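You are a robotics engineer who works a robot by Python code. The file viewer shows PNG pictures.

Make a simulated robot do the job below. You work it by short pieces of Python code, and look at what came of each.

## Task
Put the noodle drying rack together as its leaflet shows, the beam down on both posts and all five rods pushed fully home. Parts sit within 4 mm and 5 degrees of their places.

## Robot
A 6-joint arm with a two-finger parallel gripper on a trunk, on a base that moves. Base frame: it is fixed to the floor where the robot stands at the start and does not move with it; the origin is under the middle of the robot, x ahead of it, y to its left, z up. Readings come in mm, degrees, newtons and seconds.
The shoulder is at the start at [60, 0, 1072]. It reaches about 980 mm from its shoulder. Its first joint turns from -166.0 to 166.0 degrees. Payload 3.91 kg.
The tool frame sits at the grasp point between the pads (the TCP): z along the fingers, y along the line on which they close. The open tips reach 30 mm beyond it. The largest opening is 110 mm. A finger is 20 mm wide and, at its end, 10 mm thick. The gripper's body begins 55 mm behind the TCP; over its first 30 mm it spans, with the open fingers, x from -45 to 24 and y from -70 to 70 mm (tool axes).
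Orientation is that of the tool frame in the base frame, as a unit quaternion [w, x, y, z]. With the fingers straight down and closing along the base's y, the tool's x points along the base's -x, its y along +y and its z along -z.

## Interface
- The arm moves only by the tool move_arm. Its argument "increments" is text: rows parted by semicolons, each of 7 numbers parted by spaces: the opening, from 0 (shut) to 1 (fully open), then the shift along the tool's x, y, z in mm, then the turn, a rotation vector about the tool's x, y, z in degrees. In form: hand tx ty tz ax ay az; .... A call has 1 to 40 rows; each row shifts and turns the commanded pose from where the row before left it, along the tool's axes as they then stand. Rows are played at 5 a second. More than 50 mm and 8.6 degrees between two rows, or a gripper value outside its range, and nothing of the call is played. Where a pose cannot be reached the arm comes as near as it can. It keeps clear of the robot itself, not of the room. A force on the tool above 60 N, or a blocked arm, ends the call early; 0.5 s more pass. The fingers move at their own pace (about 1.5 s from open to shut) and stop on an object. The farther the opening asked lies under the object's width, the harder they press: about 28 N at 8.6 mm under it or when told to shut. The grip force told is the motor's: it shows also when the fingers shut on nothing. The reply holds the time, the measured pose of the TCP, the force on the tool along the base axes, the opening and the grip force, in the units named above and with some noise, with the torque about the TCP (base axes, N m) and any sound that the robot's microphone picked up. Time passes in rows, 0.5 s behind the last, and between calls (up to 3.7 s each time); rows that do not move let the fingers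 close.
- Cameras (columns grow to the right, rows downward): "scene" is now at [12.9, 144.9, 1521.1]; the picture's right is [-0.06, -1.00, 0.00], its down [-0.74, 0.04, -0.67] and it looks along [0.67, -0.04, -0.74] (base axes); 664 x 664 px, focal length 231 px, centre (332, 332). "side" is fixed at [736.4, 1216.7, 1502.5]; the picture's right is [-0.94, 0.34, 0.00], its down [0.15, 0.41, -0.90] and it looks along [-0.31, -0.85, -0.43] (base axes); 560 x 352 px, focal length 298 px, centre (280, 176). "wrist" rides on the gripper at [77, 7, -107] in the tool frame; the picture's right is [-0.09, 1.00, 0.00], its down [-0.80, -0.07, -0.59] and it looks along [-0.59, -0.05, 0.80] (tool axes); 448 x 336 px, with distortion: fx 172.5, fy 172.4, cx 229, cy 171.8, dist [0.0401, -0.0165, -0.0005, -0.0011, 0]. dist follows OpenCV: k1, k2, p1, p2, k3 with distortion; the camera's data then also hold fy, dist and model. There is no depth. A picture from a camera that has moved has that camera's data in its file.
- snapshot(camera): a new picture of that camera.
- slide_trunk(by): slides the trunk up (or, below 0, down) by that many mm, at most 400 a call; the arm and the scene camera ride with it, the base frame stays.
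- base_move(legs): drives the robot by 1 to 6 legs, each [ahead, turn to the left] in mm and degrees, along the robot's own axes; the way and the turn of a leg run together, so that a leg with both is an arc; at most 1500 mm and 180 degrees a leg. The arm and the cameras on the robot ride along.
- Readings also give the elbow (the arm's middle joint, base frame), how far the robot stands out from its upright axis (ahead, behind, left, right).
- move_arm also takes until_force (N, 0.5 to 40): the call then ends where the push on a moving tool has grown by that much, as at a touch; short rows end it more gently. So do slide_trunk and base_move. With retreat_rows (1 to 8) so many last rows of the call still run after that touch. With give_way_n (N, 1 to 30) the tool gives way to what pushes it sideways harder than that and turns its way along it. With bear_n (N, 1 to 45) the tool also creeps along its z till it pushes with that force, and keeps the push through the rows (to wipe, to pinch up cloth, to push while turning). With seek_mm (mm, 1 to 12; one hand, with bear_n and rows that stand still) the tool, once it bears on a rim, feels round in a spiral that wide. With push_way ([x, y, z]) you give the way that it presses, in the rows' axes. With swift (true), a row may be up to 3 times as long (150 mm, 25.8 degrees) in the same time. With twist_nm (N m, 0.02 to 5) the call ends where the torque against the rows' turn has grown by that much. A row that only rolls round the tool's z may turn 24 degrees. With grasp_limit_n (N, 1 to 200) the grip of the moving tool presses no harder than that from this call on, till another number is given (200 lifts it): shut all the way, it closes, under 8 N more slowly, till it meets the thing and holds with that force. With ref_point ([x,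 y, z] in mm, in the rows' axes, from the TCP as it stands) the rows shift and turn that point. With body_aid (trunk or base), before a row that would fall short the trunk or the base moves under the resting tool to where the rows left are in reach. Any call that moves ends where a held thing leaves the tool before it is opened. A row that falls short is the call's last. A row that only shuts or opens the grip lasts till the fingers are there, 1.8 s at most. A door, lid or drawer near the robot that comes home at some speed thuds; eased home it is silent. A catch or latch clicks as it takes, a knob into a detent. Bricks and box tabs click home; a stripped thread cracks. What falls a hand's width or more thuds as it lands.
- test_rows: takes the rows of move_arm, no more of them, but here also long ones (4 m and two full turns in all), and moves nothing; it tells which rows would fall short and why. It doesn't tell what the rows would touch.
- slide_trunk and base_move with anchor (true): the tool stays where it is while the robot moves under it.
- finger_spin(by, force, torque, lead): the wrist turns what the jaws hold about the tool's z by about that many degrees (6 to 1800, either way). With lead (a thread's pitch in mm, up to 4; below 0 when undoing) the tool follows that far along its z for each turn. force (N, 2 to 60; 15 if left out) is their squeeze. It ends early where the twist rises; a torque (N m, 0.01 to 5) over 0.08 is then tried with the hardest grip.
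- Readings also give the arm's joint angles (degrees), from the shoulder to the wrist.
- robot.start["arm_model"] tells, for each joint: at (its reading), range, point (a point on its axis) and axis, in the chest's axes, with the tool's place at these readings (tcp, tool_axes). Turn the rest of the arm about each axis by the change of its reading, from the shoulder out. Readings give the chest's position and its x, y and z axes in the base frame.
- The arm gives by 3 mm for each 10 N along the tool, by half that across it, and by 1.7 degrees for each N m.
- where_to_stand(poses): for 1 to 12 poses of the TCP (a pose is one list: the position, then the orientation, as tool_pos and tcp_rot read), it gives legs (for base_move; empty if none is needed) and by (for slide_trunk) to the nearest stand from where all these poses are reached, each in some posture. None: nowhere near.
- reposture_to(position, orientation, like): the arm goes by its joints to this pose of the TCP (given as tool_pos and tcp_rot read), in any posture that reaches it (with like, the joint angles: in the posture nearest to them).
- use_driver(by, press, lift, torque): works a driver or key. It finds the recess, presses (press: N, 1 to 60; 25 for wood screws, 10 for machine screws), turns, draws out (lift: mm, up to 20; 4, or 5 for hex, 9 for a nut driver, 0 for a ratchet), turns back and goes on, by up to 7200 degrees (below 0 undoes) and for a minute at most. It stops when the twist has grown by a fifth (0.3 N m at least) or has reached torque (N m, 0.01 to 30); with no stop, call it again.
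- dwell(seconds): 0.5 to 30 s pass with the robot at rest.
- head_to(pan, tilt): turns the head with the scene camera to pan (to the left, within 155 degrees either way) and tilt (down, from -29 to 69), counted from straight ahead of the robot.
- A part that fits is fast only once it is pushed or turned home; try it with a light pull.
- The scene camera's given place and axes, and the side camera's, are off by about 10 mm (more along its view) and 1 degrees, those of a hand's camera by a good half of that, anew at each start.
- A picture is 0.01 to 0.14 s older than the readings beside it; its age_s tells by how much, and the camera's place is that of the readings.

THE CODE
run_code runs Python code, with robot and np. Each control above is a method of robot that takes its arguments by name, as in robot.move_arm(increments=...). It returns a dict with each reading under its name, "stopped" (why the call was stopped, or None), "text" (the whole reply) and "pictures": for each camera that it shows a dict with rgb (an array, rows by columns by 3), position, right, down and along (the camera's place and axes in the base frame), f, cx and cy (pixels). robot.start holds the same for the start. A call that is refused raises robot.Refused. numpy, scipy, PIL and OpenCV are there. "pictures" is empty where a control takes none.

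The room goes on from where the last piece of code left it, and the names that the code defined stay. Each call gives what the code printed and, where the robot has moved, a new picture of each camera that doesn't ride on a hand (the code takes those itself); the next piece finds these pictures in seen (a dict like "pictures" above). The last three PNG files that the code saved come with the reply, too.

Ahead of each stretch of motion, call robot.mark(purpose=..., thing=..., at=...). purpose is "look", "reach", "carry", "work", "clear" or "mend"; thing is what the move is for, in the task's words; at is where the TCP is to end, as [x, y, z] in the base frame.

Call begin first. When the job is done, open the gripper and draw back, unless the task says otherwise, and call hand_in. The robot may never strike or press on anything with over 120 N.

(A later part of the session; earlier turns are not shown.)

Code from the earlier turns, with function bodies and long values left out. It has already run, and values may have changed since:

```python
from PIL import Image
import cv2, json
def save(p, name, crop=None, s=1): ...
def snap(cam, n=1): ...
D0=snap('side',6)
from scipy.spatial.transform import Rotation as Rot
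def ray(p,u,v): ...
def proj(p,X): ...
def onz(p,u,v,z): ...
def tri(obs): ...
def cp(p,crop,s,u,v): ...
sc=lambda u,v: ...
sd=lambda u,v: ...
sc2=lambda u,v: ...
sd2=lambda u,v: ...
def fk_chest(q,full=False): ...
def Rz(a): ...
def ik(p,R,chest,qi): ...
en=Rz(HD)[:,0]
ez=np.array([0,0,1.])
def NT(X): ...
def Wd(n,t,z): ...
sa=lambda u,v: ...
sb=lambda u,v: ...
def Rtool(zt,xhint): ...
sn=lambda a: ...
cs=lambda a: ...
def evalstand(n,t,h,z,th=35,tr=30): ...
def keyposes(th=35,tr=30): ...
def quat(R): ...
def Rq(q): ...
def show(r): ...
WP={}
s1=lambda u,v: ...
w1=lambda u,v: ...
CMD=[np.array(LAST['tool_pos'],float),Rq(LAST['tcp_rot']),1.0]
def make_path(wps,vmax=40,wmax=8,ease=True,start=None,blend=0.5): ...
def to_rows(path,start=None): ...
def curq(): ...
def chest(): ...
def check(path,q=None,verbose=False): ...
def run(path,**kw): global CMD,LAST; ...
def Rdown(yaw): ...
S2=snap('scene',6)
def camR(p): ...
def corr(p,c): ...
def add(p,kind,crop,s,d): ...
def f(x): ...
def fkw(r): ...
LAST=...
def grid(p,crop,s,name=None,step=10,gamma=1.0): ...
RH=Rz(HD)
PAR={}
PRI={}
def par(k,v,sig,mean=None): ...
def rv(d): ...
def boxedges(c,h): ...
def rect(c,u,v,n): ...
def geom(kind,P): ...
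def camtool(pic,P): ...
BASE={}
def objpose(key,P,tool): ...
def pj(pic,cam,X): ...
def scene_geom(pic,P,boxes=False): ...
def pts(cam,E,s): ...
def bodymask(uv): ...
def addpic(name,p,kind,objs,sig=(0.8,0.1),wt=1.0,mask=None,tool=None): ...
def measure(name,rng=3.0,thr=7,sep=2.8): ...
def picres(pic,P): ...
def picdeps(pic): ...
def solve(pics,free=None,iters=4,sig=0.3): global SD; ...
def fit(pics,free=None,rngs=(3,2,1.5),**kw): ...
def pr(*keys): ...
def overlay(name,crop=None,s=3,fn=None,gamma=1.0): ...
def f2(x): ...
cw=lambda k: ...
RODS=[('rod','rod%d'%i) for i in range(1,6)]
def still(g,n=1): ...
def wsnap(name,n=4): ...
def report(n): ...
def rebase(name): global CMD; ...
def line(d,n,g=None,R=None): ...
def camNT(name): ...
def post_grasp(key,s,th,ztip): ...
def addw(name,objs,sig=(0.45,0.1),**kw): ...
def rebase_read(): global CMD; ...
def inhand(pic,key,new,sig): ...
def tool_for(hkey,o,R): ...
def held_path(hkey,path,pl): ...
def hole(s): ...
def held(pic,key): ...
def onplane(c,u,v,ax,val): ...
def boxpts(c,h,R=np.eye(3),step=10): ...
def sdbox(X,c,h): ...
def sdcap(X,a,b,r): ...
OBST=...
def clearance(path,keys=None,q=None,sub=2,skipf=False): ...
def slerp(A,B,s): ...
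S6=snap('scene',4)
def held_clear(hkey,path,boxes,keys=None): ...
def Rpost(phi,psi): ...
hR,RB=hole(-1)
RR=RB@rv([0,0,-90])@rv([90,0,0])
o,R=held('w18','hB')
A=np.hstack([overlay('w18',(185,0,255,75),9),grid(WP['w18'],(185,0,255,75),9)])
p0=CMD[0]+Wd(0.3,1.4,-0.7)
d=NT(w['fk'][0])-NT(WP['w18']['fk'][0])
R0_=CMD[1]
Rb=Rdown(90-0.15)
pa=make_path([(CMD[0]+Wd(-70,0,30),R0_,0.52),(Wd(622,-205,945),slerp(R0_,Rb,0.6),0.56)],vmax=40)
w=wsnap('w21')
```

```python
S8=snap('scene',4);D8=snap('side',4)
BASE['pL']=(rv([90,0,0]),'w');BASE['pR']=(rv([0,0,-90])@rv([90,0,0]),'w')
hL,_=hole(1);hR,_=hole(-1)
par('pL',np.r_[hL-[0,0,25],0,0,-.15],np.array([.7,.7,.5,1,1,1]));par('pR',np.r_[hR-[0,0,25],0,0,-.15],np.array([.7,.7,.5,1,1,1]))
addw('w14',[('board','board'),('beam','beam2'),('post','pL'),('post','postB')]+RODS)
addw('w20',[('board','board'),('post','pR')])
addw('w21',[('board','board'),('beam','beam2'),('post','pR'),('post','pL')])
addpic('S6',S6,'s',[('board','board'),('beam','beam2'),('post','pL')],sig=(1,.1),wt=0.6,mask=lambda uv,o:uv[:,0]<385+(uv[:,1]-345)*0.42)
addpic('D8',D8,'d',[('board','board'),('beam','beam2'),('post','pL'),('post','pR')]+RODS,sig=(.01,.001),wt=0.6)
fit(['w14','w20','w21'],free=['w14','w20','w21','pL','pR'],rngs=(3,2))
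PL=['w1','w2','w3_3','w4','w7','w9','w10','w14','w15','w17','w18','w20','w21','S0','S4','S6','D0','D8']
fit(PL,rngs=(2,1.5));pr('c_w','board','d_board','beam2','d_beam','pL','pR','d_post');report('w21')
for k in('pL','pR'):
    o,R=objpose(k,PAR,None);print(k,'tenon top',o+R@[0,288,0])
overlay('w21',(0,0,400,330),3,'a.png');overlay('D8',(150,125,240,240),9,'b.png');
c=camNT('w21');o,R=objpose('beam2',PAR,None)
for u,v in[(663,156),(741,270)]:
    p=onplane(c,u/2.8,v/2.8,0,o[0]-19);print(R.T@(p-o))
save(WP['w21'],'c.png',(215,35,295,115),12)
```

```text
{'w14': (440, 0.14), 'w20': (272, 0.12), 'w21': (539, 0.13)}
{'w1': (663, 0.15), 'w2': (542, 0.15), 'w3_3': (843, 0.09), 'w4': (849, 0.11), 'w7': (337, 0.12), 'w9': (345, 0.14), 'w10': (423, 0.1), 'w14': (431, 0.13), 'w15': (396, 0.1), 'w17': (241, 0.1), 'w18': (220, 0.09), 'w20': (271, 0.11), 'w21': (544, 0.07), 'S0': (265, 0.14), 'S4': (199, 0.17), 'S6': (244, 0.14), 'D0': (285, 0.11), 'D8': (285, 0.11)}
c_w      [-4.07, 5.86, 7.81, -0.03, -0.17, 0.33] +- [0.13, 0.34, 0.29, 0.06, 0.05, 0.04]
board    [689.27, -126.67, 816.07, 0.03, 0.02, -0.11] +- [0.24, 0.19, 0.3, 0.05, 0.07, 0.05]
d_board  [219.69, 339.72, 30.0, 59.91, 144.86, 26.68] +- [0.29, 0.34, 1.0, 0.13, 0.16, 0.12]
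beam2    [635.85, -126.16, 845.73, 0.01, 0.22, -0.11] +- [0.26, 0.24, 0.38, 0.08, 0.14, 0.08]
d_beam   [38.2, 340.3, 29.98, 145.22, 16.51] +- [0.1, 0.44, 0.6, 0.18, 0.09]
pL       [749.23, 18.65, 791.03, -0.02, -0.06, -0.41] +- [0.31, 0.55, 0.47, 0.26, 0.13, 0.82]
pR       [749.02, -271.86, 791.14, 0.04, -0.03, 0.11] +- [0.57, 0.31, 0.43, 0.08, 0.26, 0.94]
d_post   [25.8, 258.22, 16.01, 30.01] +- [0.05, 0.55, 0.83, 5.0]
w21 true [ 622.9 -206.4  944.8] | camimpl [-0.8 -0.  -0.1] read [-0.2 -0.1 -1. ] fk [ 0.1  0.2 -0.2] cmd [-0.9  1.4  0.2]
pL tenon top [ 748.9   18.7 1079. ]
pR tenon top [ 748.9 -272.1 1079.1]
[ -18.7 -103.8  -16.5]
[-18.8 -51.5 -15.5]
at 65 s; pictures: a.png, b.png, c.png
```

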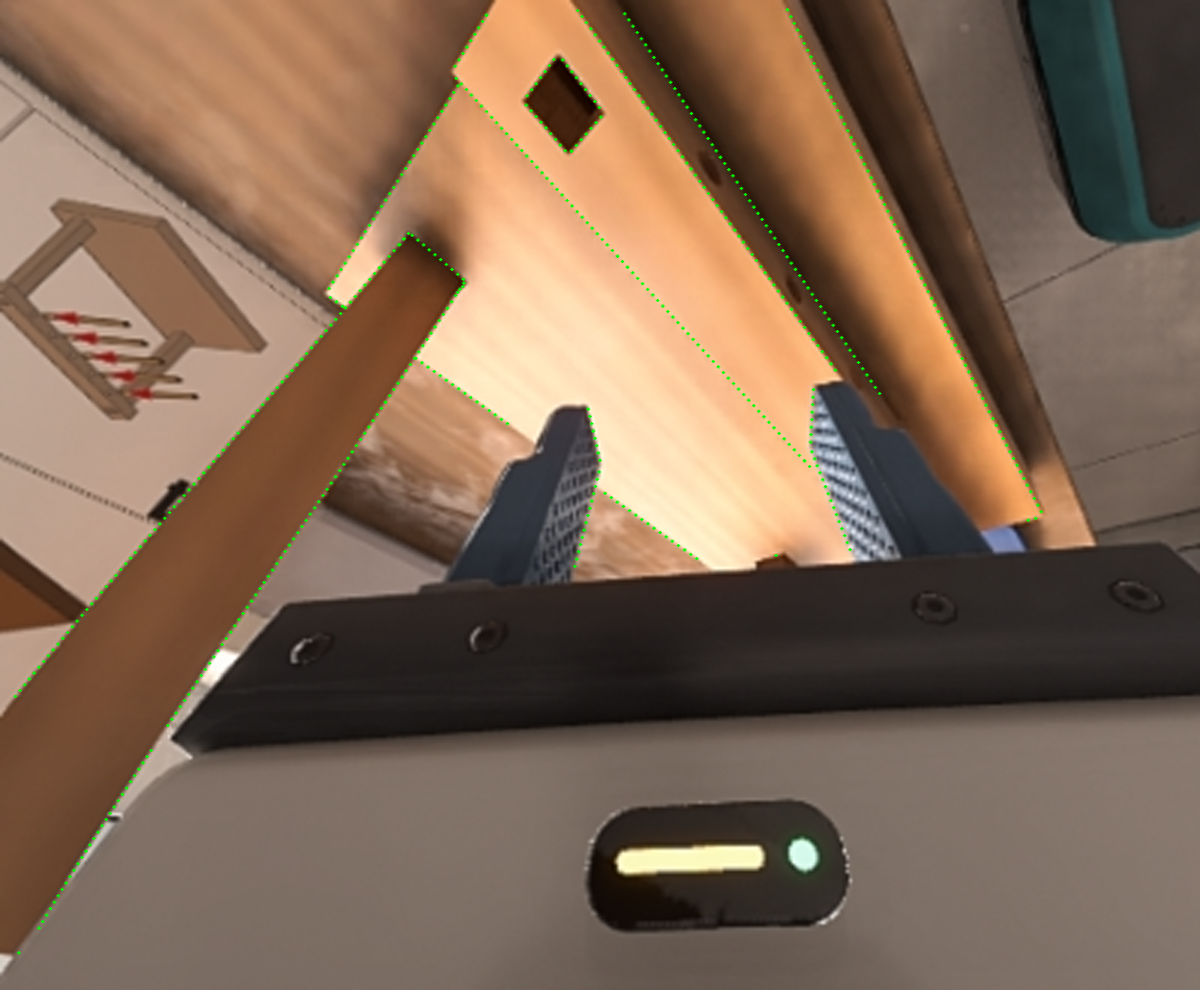

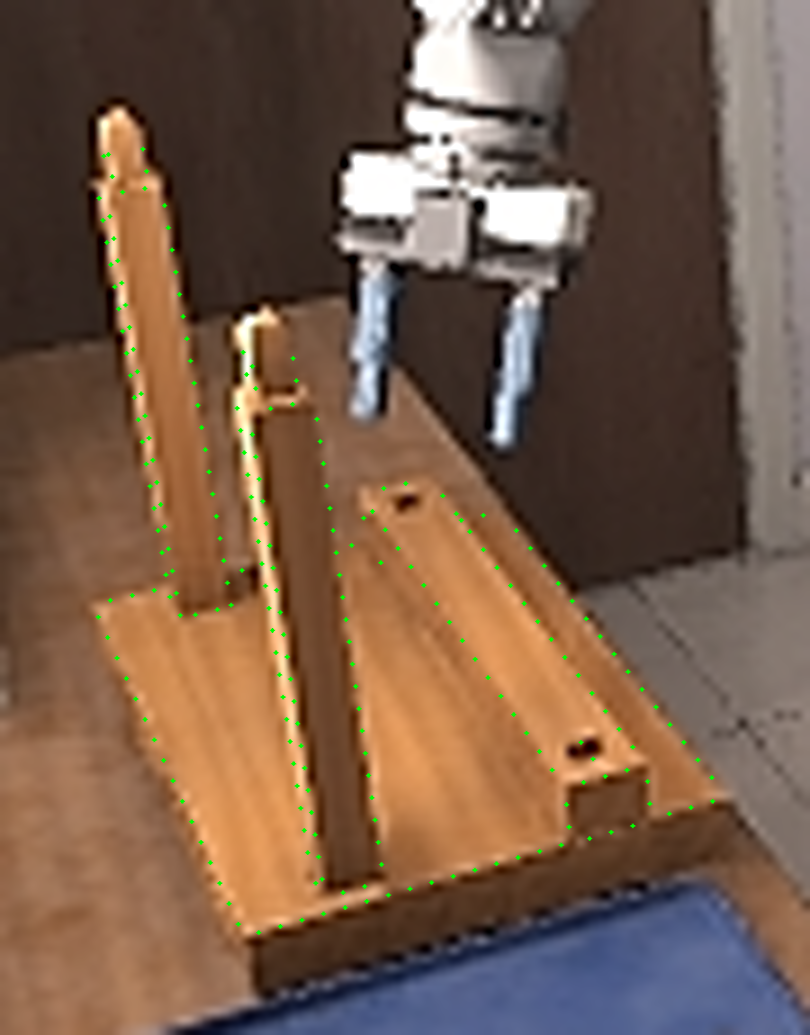

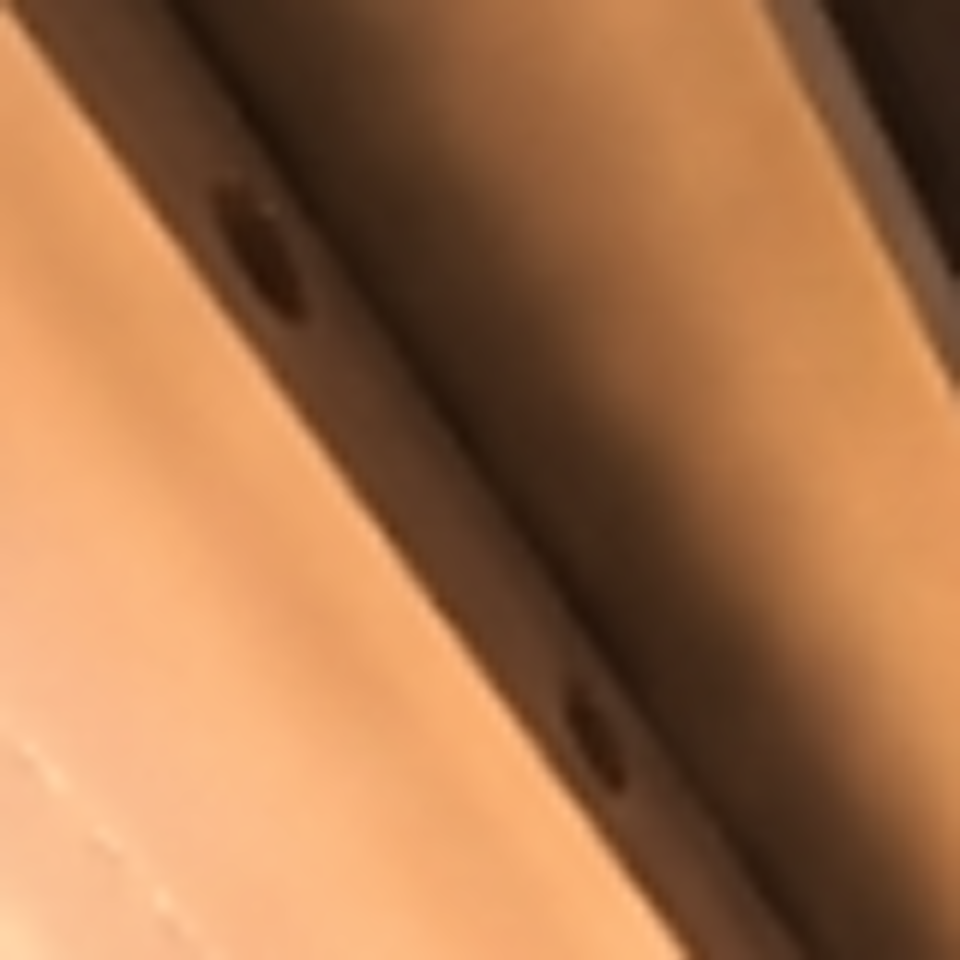

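```python
cd=camNT('D8')
print('tenon tops',onplane(cd,150+260/9,125+312/9,1,18.7),onplane(cd,150+117/9,125+110/9,1,-272))
Rb=Rdown(90-0.11);pb=Wd(635.85,-126.3,850.8)
pa=make_path([(pb+[0,0,55],Rb,0.56),(pb,Rb,0.54)],vmax=34)
check(pa);clearance(pa);run(pa)
w=wsnap('w22');addw('w22',[('board','board'),('beam','beam2')]);fit(['w22'],free=['w22'],rngs=(3,2,1.5));report('w22')
overlay('w22',(0,0,448,220),2.8,'a.png');
```

```text
tenon tops [ 749.5   18.7 1085.7] [ 748.4 -272.  1086.3]
rows 8 ikerr 0.0 max step [3.2 3.  1.1 6.3 3.2 1.8] min [  37.    30.2  109.2   -0.    27.3 -132.1] max [  52.4   37.3  115.5   30.3   41.1 -127.2] end [  37.    37.3  115.4   -0.    27.3 -127.2]
clear {('board', 'fing'): (5, 8.0), ('beam', 'fing'): (11, 8.0)}
t 67.4 stop None | NT [ 636.  -126.1  850. ] F(nt) [ 0.6  0.6 -0.1] T [0.01, -0.01, 0.0] gap 59.2 grip 0.1 q [36.9, 37.4, 0.0, 115.2, 0.0, 27.4, -127.2]
   > joints allow a turn about the tool's z of: [300.0, -40.0]
   meas-cmd [ 0.1  0.2 -0.8] [0.0, 0.0, 0.01]
{'w22': (301, 0.09)}
w22 true [ 636.8 -126.9  850.8] | camimpl [-0.7 -1.5 -0.8] read [-0.8  0.8 -0.8] fk [ 0.2  0.4 -0.4] cmd [-0.9  0.6 -0. ]
at 67 s; pictures: scene, side, a.png
```

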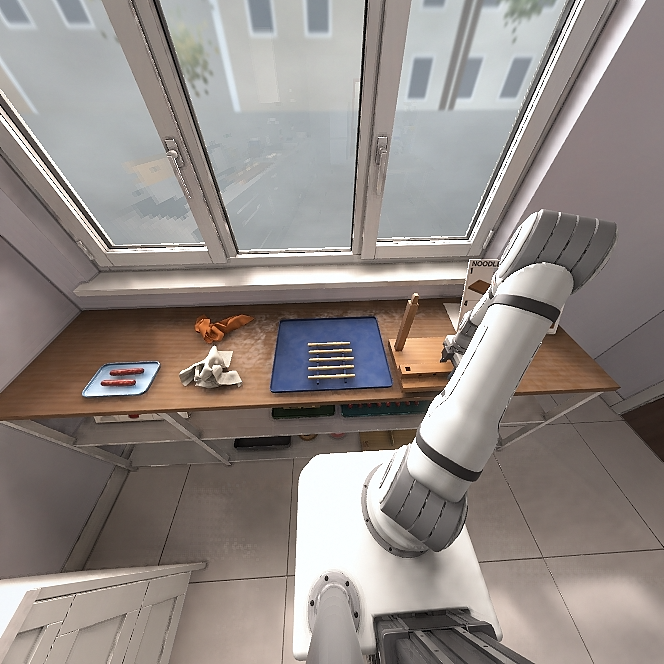

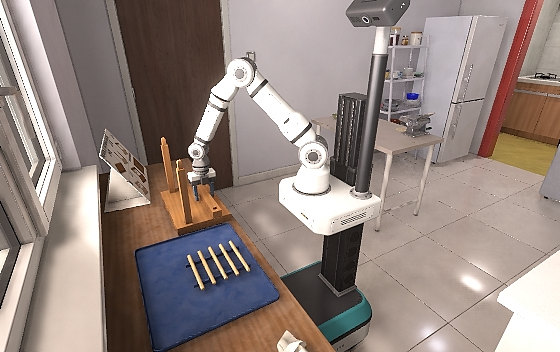

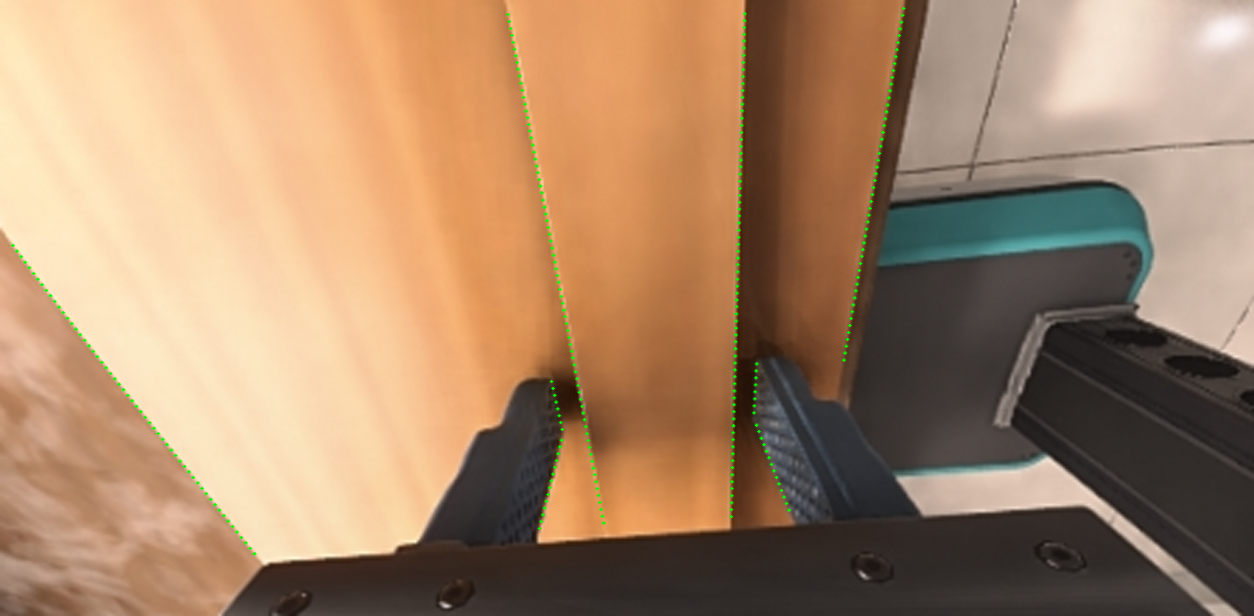

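```python
PAR['d_post'][3]=36.5;PRI['d_post'][0][3]=36.5
run(still(0,1))
w=wsnap('w23');addw('w23',[('board','board'),('beam','beam2')]);fit(['w23'],free=['w23'],rngs=(2,1.5));report('w23')
inhand('w23','beam2','hM',[.4,1,.4,.15,.15,.3]); PAR['hM'][1]=0;PRI['hM'][0][1]=0
OBST['postL']=boxpts([749.1,18.7,939],np.array([13,13,148]));OBST['postR']=boxpts([748.9,-272,939],np.array([13,13,148]));del OBST['beam']
RM=rv([0,0,-0.05]);oM=np.array([749.0,-126.7,1049.3+30])
ph,Rh=tool_for('hM',oM+[0,0,37+9],RM)
pa=make_path([(CMD[0]+Wd(25,0,310),Rh,0),(ph+[0,0,32],Rh,0),(ph,Rh,0)],vmax=42,blend=0.45)
BEAMB=[([0,0,-15],[19,170,15])]
check(pa);clearance(pa);held_clear('hM',pa,BEAMB);print(held_path('hM',pa,[0,0,-30]).T)
```

```text
t 68.6 stop None | NT [ 636.  -126.1  849.7] F(nt) [-1.   0.6  1.2] T [0.02, -0.03, -0.03] gap 37.7 grip 28.0 q [36.9, 37.5, 0.0, 115.2, 0.0, 27.4, -127.1]
   > mean force: [-0.16, 0.07, -0.05]
   > joints allow a turn about the tool's z of: [300.0, -40.0]
   meas-cmd [ 0.1  0.2 -1.1] [-0.09, -0.07, 0.1]
{'w23': (252, 0.27)}
w23 true [ 635.9 -126.8  850. ] | camimpl [ 0.2 -1.7 -0.2] read [ 0.1  0.7 -0.3] fk [ 0.8  0.5 -0.3] cmd [-0.   0.5  0.8]
hM [-0.6  0.1  4.2  0.   0.   0. ] [[0.001, -1.0, 0.001], [-1.0, -0.001, -0.01], [0.01, -0.001, -1.0]]
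rows 12 ikerr 0.0 max step [2.2 4.7 7.2 0.  5.7 2.3] min [  30.2   14.7   81.2    0.    27.4 -127.1] max [  36.9   37.5  115.2    0.3   73.9 -120.6] end [  30.2   25.4   83.2    0.2   70.9 -120.6]
clear {('board', 'fing'): (14, 0.5)}
held {'board': (18, 1), 'postL': (8, 12), 'postR': (8, 12)}
[[ 637.   639.6  642.8  646.   649.2  652.3  655.5  660.   687.3  726.4  749.   749. ]
 [-125.7 -125.7 -125.7 -125.7 -125.7 -125.7 -125.7 -125.7 -126.  -126.4 -126.7 -126.7]
 [ 834.2  865.5  904.6  943.7  982.9 1022.  1061.1 1100.1 1125.4 1127.1 1113.  1095.3]]
at 69 s; pictures: scene, side
```

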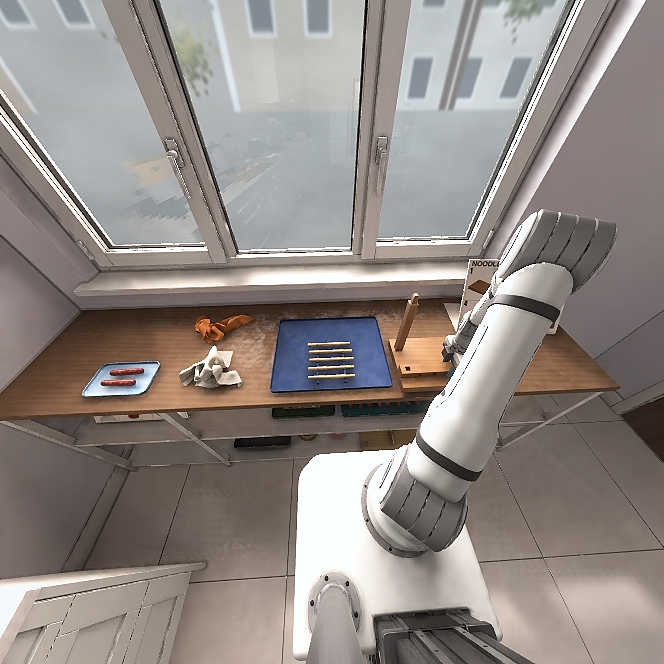

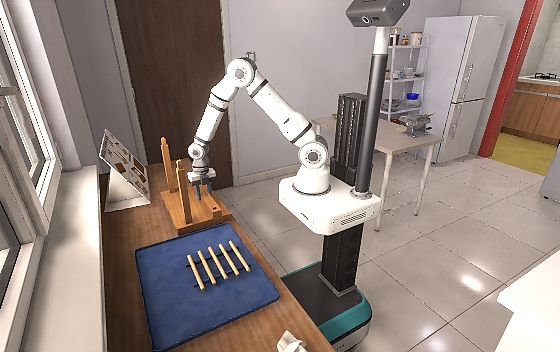

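```python
BASE['hM']=(np.array([[0,-1,0],[-1,0,0],[0,0,-1.]]),'t');par('hM',[-0.6,0,4.6,0,0,0],np.array([.4,.4,.4,.1,.15,.1]))
ph,Rh=tool_for('hM',oM+[0,0,37+9],RM)
robot.mark(purpose='carry',thing='beam',at=(ph-[0,0,46]).tolist())
pa=make_path([(CMD[0]+Wd(25,0,310),Rh,0),(ph+[0,0,32],Rh,0),(ph,Rh,0)],vmax=42,blend=0.45)
pa=pa[:-1]+[((pa[-2][0]+3*pa[-1][0])/4,Rh,0),pa[-1]]
run(pa)
w=wsnap('w24'); save(w,'a.png',None,2.8)
S9=snap('scene',4);D9=snap('side',4);save(D9,'b.png',(140,100,230,200),10)
addw('w24',[('board','board'),('beam','hM'),('post','pL'),('post','pR')]);fit(['w24'],free=['w24','hM'],rngs=(3,2,1.5));report('w24');pr('hM')
o,R=held('w24','hM');print(o-oM,np.round(np.degrees(Rot.from_matrix(R@RM.T).as_rotvec()),2).tolist())
print('mortises',o+R@[0,145,-30],o+R@[0,-145,-30])
```

```text
t 71.6 stop None | NT [ 749.7 -128.4 1127.8] F(nt) [-0.   0.3 -1.5] T [-0.03, 0.01, 0.0] gap 37.7 grip 27.8 q [30.2, 25.9, 0.0, 82.5, 0.0, 71.6, -120.5]
   > joints allow a turn about the tool's z of: [290.0, -50.0]
   meas-cmd [ 0.7 -1.1 -2.1] [-0.09, -0.07, 0.04]
{'w24': (196, 0.16)}
w24 true [ 749.9 -128.9 1129. ] | camimpl [-0.5 -1.1 -0.4] read [-0.2  0.5 -1.2] fk [ 0.1  0.3 -0.1] cmd [-0.9  1.6  0.9]
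hM       [-0.6, -0.06, 4.87, -0.0, -0.08, -0.01] +- [0.4, 0.09, 0.26, 0.1, 0.14, 0.08]
[ 1.  -1.6 44.9] [0.01, 0.07, -0.03]
mortises [ 750.1   16.7 1094.2] [ 749.7 -273.3 1094.1]
at 72 s; pictures: scene, side, a.png, b.png
```

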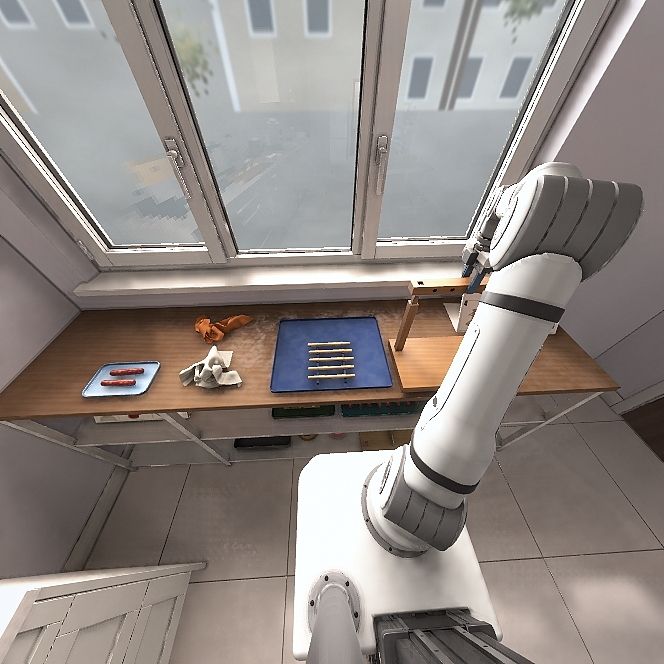

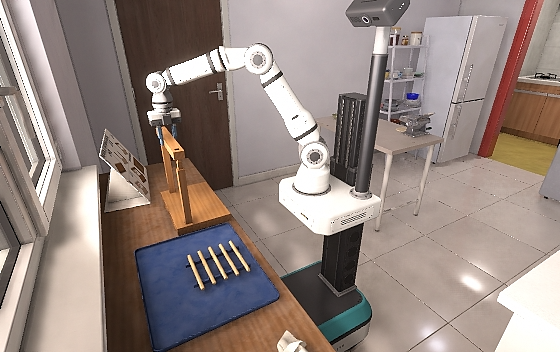

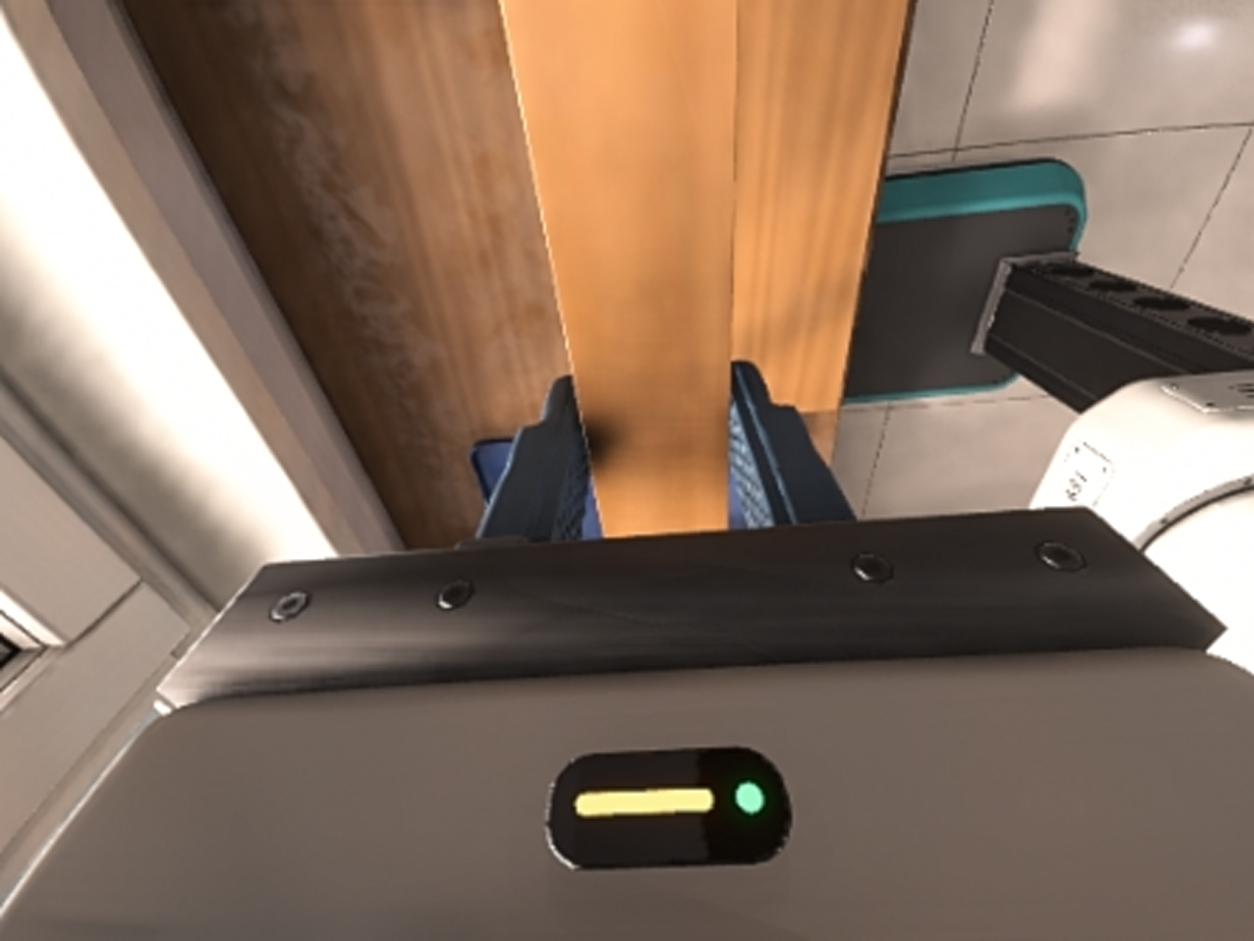

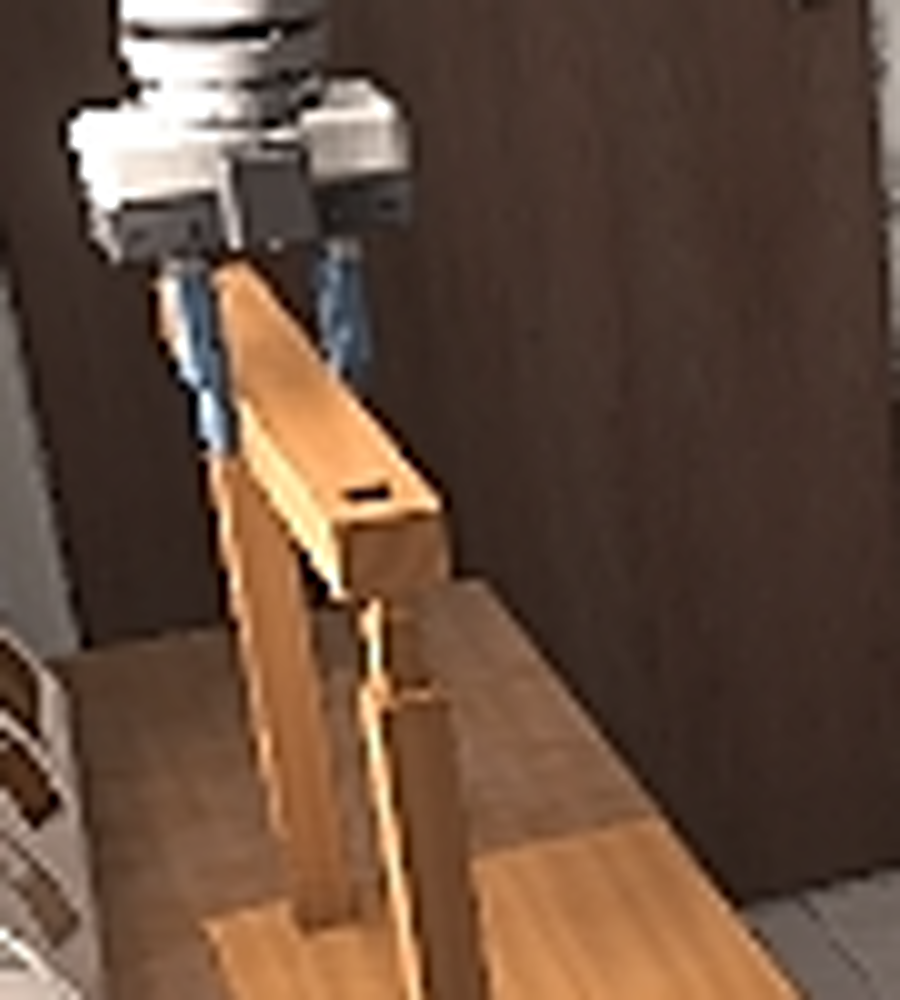

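```python
rebase('w24')
p0=CMD[0]+Wd(-0.8,1.3,-2.5)
pa=[(p0,CMD[1],0)]+[(p0+[0,0,-z],CMD[1],0) for z in(3,6,9,12,15,19,23,28,33,37,41,44,47,49)]
r=run(pa,until_force=8)
w=wsnap('w25'); d=NT(w['fk'][0])-NT(WP['w24']['fk'][0]); print(d,'left to shoulder',44.9+d[2])
D10=snap('side',4);S10=snap('scene',4);save(D10,'b.png',(140,100,230,200),10);save(S10,'a.png',(390,260,500,360),9)
```

```text
t 75.2 stop stopped in row 15: the force on the tool changed by as much as was asked; the commanded pose now lies on the row's line, as far along as the tool got | NT [ 749.7 -127.1 1083.9] F(nt) [-0.  -0.7 -2. ] T [-0.04, -0.0, 0.01] gap 37.7 grip 28.0 q [30.0, 27.5, 0.0, 87.1, 0.0, 65.4, -120.3]
   > joints allow a turn about the tool's z of: [290.0, -50.0]
   > stopped in row 15: the force on the tool changed by as much as was asked; the commanded pose now lies on the row's line, as far along as the tool got
[ -0.4   2.5 -44.6] left to shoulder 0.30102358672765916
at 75 s; pictures: scene, side, b.png, a.png
```

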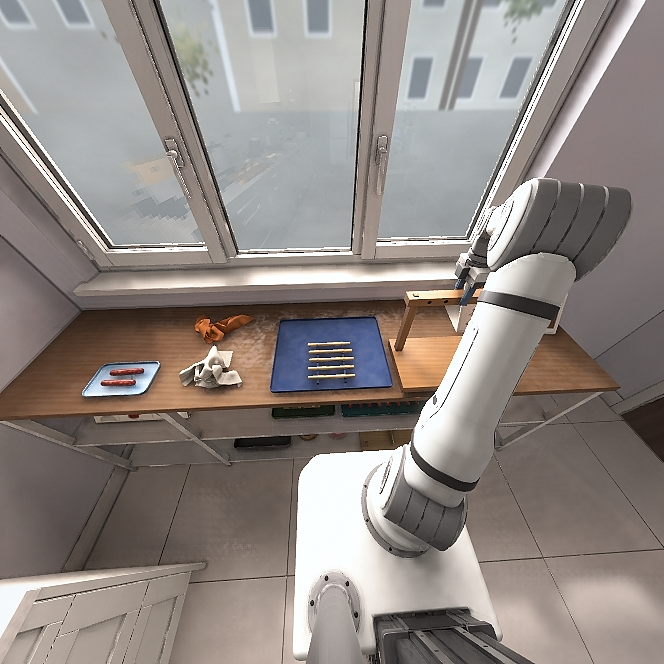

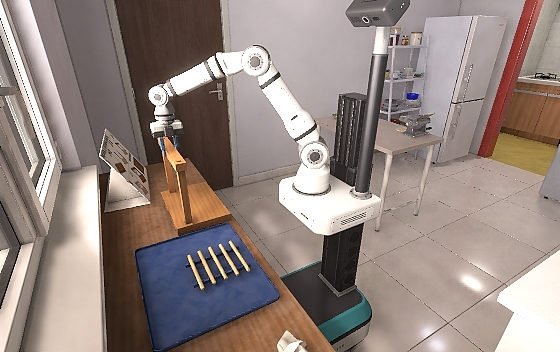

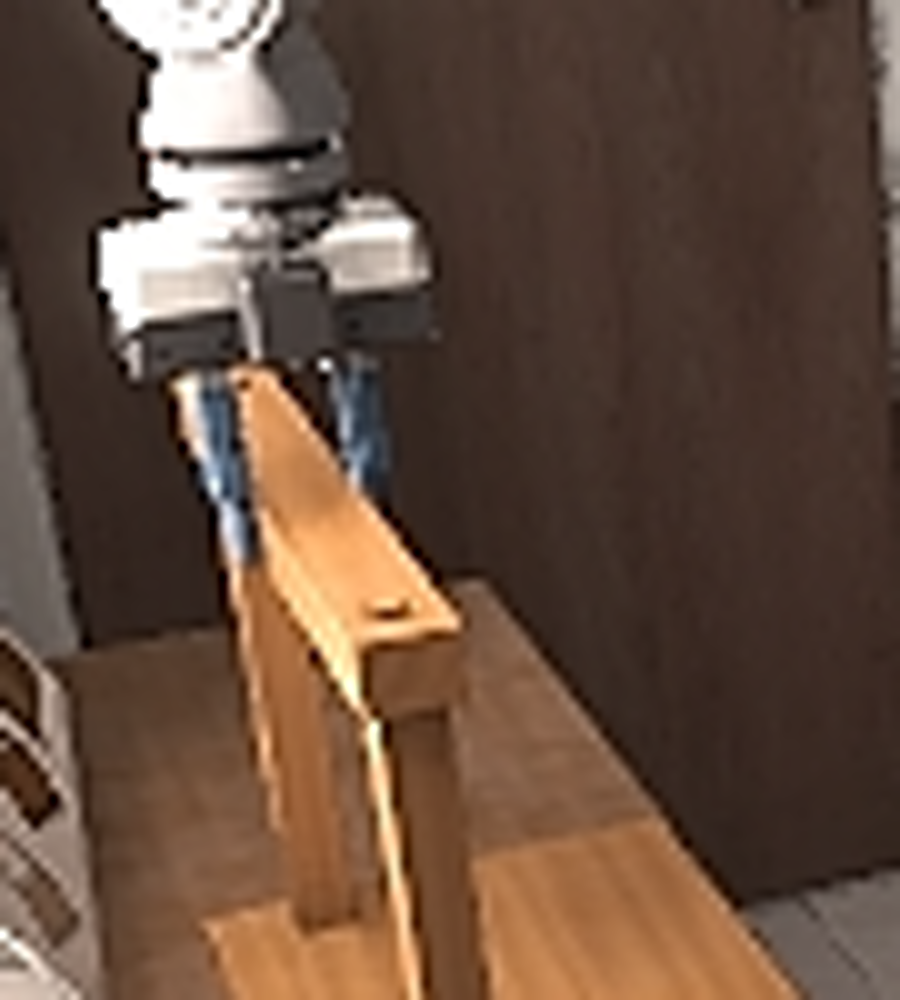

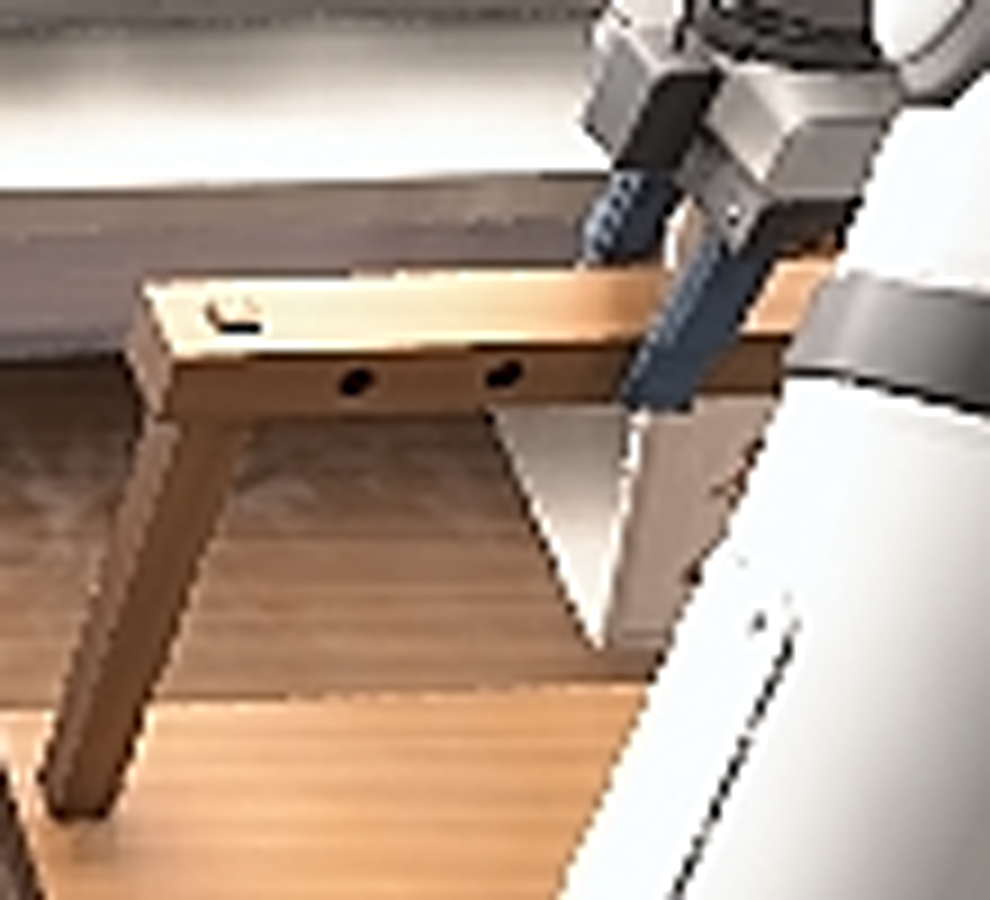

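```python
rebase_read()
robot.mark(purpose='work',thing='beam (press down on both posts)',at=(CMD[0]-[0,0,1]).tolist())
r=run(line([0,0,-10],6),until_force=16)
print(NT(fkw(LAST)[0])-NT(WP['w25']['fk'][0]))
# leaflet plane from its corners in the scene picture
cs2=corr(S2,PAR['c_s']);cD=corr(D0,PAR['c_d'])
BL=NT(tri([(cs2,370+512/6,230+608/6),(cD,150,100+310/3)])[0]);TL=NT(tri([(cs2,370+594/6,230+174/6),(cD,298/3,100+168/3)])[0])
BR=NT(onz(cs2,370+1112/6,230+626/6,BL[2]));print(BL,TL,BR)
ux=(BR-BL)/np.linalg.norm(BR-BL);uy=TL-BL;uy-=ux*(uy@ux);uy/=np.linalg.norm(uy);nz=np.cross(ux,uy)
def leaf(c,x0,x1,y0,y1,s):
    xs,ys=np.meshgrid(np.arange(x0,x1,1/s),np.arange(y1,y0,-1/s));X=BL+xs[...,None]*ux+ys[...,None]*uy
    uv=proj(c,X.reshape(-1,3)).reshape(*xs.shape,2).astype(np.float32)-0.5
    return cv2.remap(c['rgb'],uv[...,0],uv[...,1],cv2.INTER_CUBIC)
Image.fromarray(np.vstack([leaf(camNT(k),240,440,0,130,5) for k in('w17','w1')])).save('a.png')
```

```text
t 77.0 stop stopped in row 6: the force on the tool changed by as much as was asked; the commanded pose now lies on the row's line, as far along as the tool got | NT [ 748.6 -127.  1083. ] F(nt) [ 0.1 -0.7  1.3] T [-0.01, -0.03, -0.01] gap 37.7 grip 27.6 q [30.0, 27.4, 0.0, 87.3, 0.0, 65.2, -120.3]
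   > joints allow a turn about the tool's z of: [290.0, -50.0]
   > stopped in row 6: the force on the tool changed by as much as was asked; the commanded pose now lies on the row's line, as far along as the tool got
[-0.6  0.3 -0.2]
[ 853.9 -268.8  784.9] [1000.7 -282.1 1045.6] [ 809.3 -689.9  784.9]
at 77 s; pictures: scene, side, a.png
```

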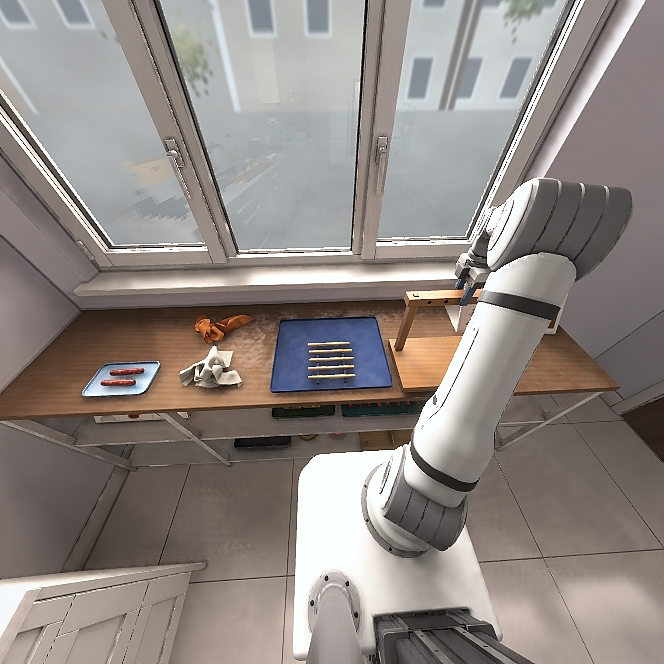

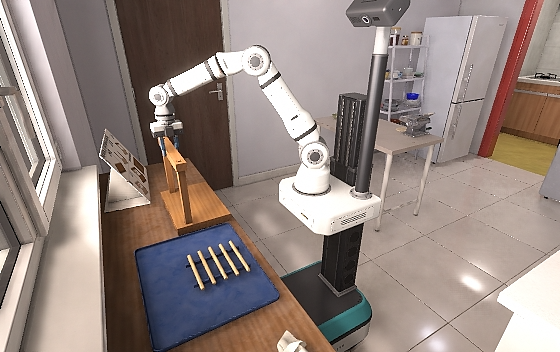

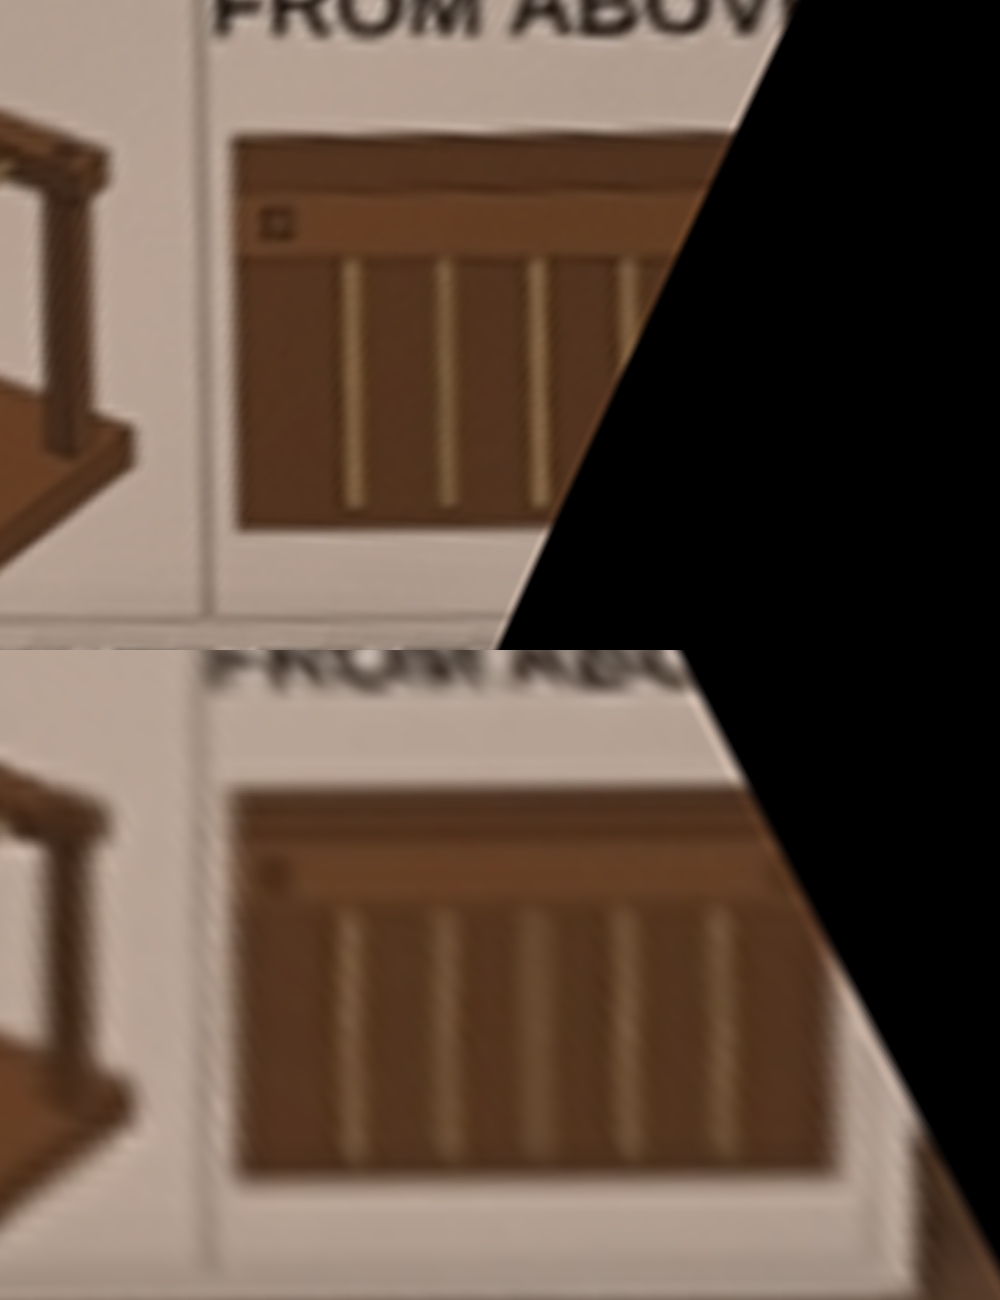

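```python
BASE.pop('beam3',None);par('beam3',[749.1,-126.4,1079.4,0,0,-0.08],np.array([1.5,1.5,.6,.1,.5,.3]))
OBST['beam']=boxpts([749,-126.5,1064.5],np.array([19,170,15]))
TH=40
def rod_grasp(key,stip=82,th=TH,below=12.5):
    o,R=objpose(key,PAR,None);a=RH@R[:,1];a[2]=0;a/=np.linalg.norm(a)
    Rt=Rtool(sn(th)*a-cs(th)*ez,-a);P=RH@o+(PAR['d_rod'][1]/2-stip)*a
    ztcp=P[2]-below+10*sn(th)+30*cs(th);zg=(ztcp-P[2])/cs(th)
    return P-zg*Rt[:,2],Rt,zg
c=camNT('w3_3');print('rails',[onz(c,u/2.8,v/2.8,797) for u,v in[(725,192),(1080,155),(722,377),(1000,360)]])
Rins=Rtool(sn(TH)*en-cs(TH)*ez,-en)
for dz in(0,-80):
    ch=chest();ch[2]+=dz;print('trunk',dz)
    for i in(1,3,5):
        p,R,zg=rod_grasp('rod%d'%i);print(i,NT(p),round(zg,1),ik(p,R,ch,np.array([0,40,110,60,40,-130.])))
    for t in(-230,-126,-22):
        for n in(615,680): print(n,t,ik(Wd(n,t,1081),Rins,ch,np.array([40,10,120,40,35,-70.])))
```

```text
rails [array([817.3, 233.2, 797. ]), array([653.8, 235.6, 797. ]), array([818.3, 329.2, 797. ]), array([656.5, 335.3, 797. ])]
trunk 0
1 [800.3 274.5 820.9] 22.1 (array([   1.7,   51.8,  100.8,   60.4,   47.6, -141.5]), np.float64(1.5206243259564045e-13))
3 [725.  269.  820.7] 22.1 (array([   2.7,   46.7,  115.3,   67.8,   43.9, -153.6]), np.float64(2.9662171559296075e-11))
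5 [648.3 273.1 820.4] 22.1 (array([   2.7,   43. ,  128.9,   78.1,   41. , -167.5]), np.float64(2.9811277884015693e-13))
615 -230 (array([  59.7,   15.7,  114.2,   55.6,   42.4, -100.1]), np.float64(4.6293295956220243e-10))
680 -230 (array([ 53.1,  20. , 107.7,  54.2,  39.5, -92.8]), np.float64(6.052821188463027e-12))
615 -126 (array([  51.5,    5. ,  128.7,   61.1,   35.3, -100.2]), np.float64(5.323463838631463e-13))
680 -126 (array([ 44.4,  10.4, 121.7,  59.9,  31.5, -92.9]), np.float64(4.125739062409211e-13))
615 -22 (array([ 38.8,  -4.9, 140. ,  65.1,  26.6, -94.5]), np.float64(2.0061014503860797e-13))
680 -22 (array([ 32. ,   2.2, 132.1,  63.9,  22.5, -88. ]), np.float64(3.318246248161097e-13))
trunk -80
1 [800.3 274.5 820.9] 22.1 (array([   1.7,   42.7,  102.4,   55. ,   51.7, -133.2]), np.float64(3.437325543438529e-13))
3 [725.  269.  820.7] 22.1 (array([   2.7,   36.3,  117. ,   60.2,   47.8, -142.7]), np.float64(3.959427196438943e-10))
5 [648.3 273.1 820.4] 22.1 (array([   2.7,   30.7,  130.8,   67.3,   44.1, -152.8]), np.float64(3.196932400063252e-13))
615 -230 (array([ 59.7,  10.2, 107.8,  46.7,  49.9, -87.3]), np.float64(2.1178524757261056e-13))
680 -230 (array([ 53.1,  15. , 101.3,  45. ,  46.9, -80.2]), np.float64(1.8208736902003715e-10))
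615 -126 (array([ 51.5,  -1.4, 121.8,  47.7,  43.1, -83. ]), np.float64(1.3449853705670417e-13))
680 -126 (array([ 44.4,   4.5, 115. ,  45.7,  39.2, -75.6]), np.float64(4.942434232320833e-11))
615 -22 (array([ 38.8, -12.2, 132.3,  44.4,  35.4, -70.5]), np.float64(4.99706088391729e-12))
680 -22 (array([ 32. ,  -4.5, 125. ,  41.8,  31. , -63.3]), np.float64(9.832761456407249e-13))
at 77 s; pictures: none, as the robot has not moved
```

```python
TH=38
rebase_read()
pg,Rg,zg=rod_grasp('rod1',th=TH);print(NT(pg),zg)
CMD[2]=0.55;R0_=CMD[1]
pa=make_path([(CMD[0]+Wd(0,0,72),R0_,0.55),(Wd(770,215,1135),slerp(R0_,Rg,0.3),0.35),(pg+Wd(0,12,110),Rg,0.22),(pg+[0,0,32],Rg,0.2)],vmax=44)
check(pa);clearance(pa);CMD[2]=0
tr=robot.test_rows(increments=to_rows(pa))['text'];print(tr)
```

```text
[800.3 275.2 821.2] 21.950128576659985
rows 17 ikerr 0.0 max step [4.2 5.3 3.4 8.4 4.7 8.2] min [  -0.7   17.    82.3    0.    47.6 -136.3] max [ 30.1  47.5 102.7  56.5  74.2 -98.1] end [   1.    47.5  101.8   56.5   47.6 -136.3]
clear {('postL', 'fing'): (28, 6.0), ('beam', 'fing'): (11, 0.5)}
every row is in reach
at 77 s; pictures: scene, side
```

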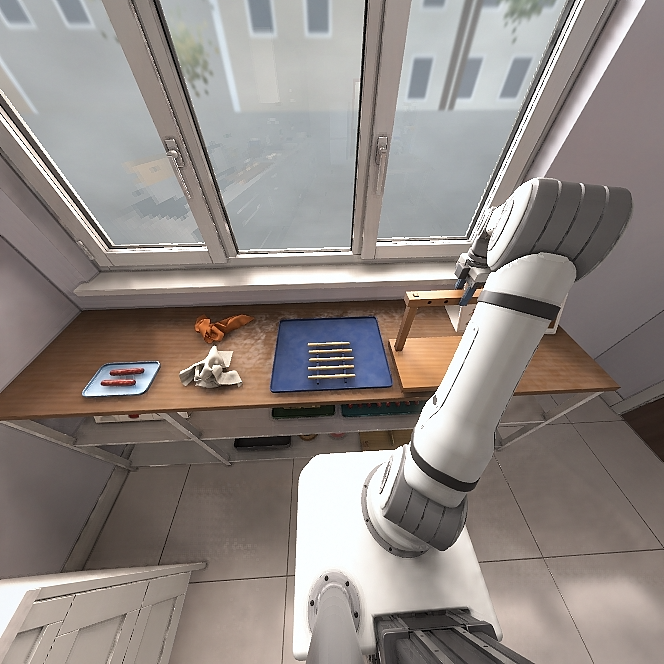

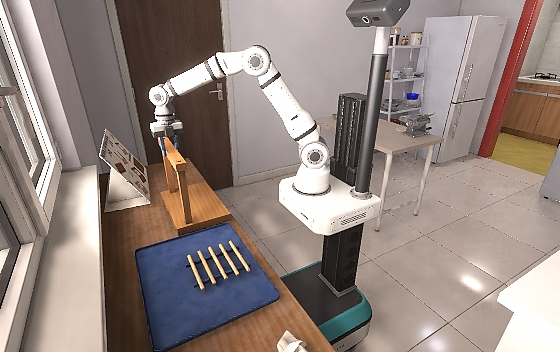

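```python
robot.mark(purpose='clear',thing='beam',at=(CMD[0]+[0,0,70]).tolist())
run(still(0.55,1)); w=wsnap('w26')
robot.mark(purpose='reach',thing='first rod',at=pg.tolist())
run(pa)
w=wsnap('w27'); S11=snap('scene',4);D11=snap('side',4)
addw('w27',RODS);fit(['w27'],free=['w27'],rngs=(3,2,1.5));report('w27')
overlay('w27',(0,0,448,220),2.8,'a.png'); save(S11,'b.png',(380,270,570,400),6.5)
```

```text
t 77.8 stop None | NT [ 748.8 -127.2 1082.7] F(nt) [-0.1  0.4 -0.7] T [0.05, -0.02, 0.03] gap 60.8 grip 0.1 q [30.0, 27.5, 0.0, 87.3, 0.0, 65.2, -120.3]
   > mean force: [-0.07, 0.06, 0.41]
   > joints allow a turn about the tool's z of: [290.0, -50.0]
   meas-cmd [-0.1 -0.9 -1.6] [0.01, 0.16, -0.0]
t 82.5 stop None | NT [798.1 275.3 852.2] F(nt) [0.4 0.6 0.7] T [-0.01, -0.01, 0.0] gap 23.1 grip 0.0 q [1.0, 47.8, 0.0, 101.9, 56.4, 47.9, -136.4]
   > joints allow a turn about the tool's z of: [310.0, -30.0]
   meas-cmd [-2.2  0.2 -1. ] [0.15, 0.5, 0.35]
{'w27': (614, 0.15)}
w27 true [798.7 275.8 850.9] | camimpl [-0.7  1.  -1.3] read [-0.6 -0.4  1.3] fk [-0.8  0.3  0.1] cmd [ 1.6 -0.6  2.4]
at 83 s; pictures: scene, side, a.png, b.png
```

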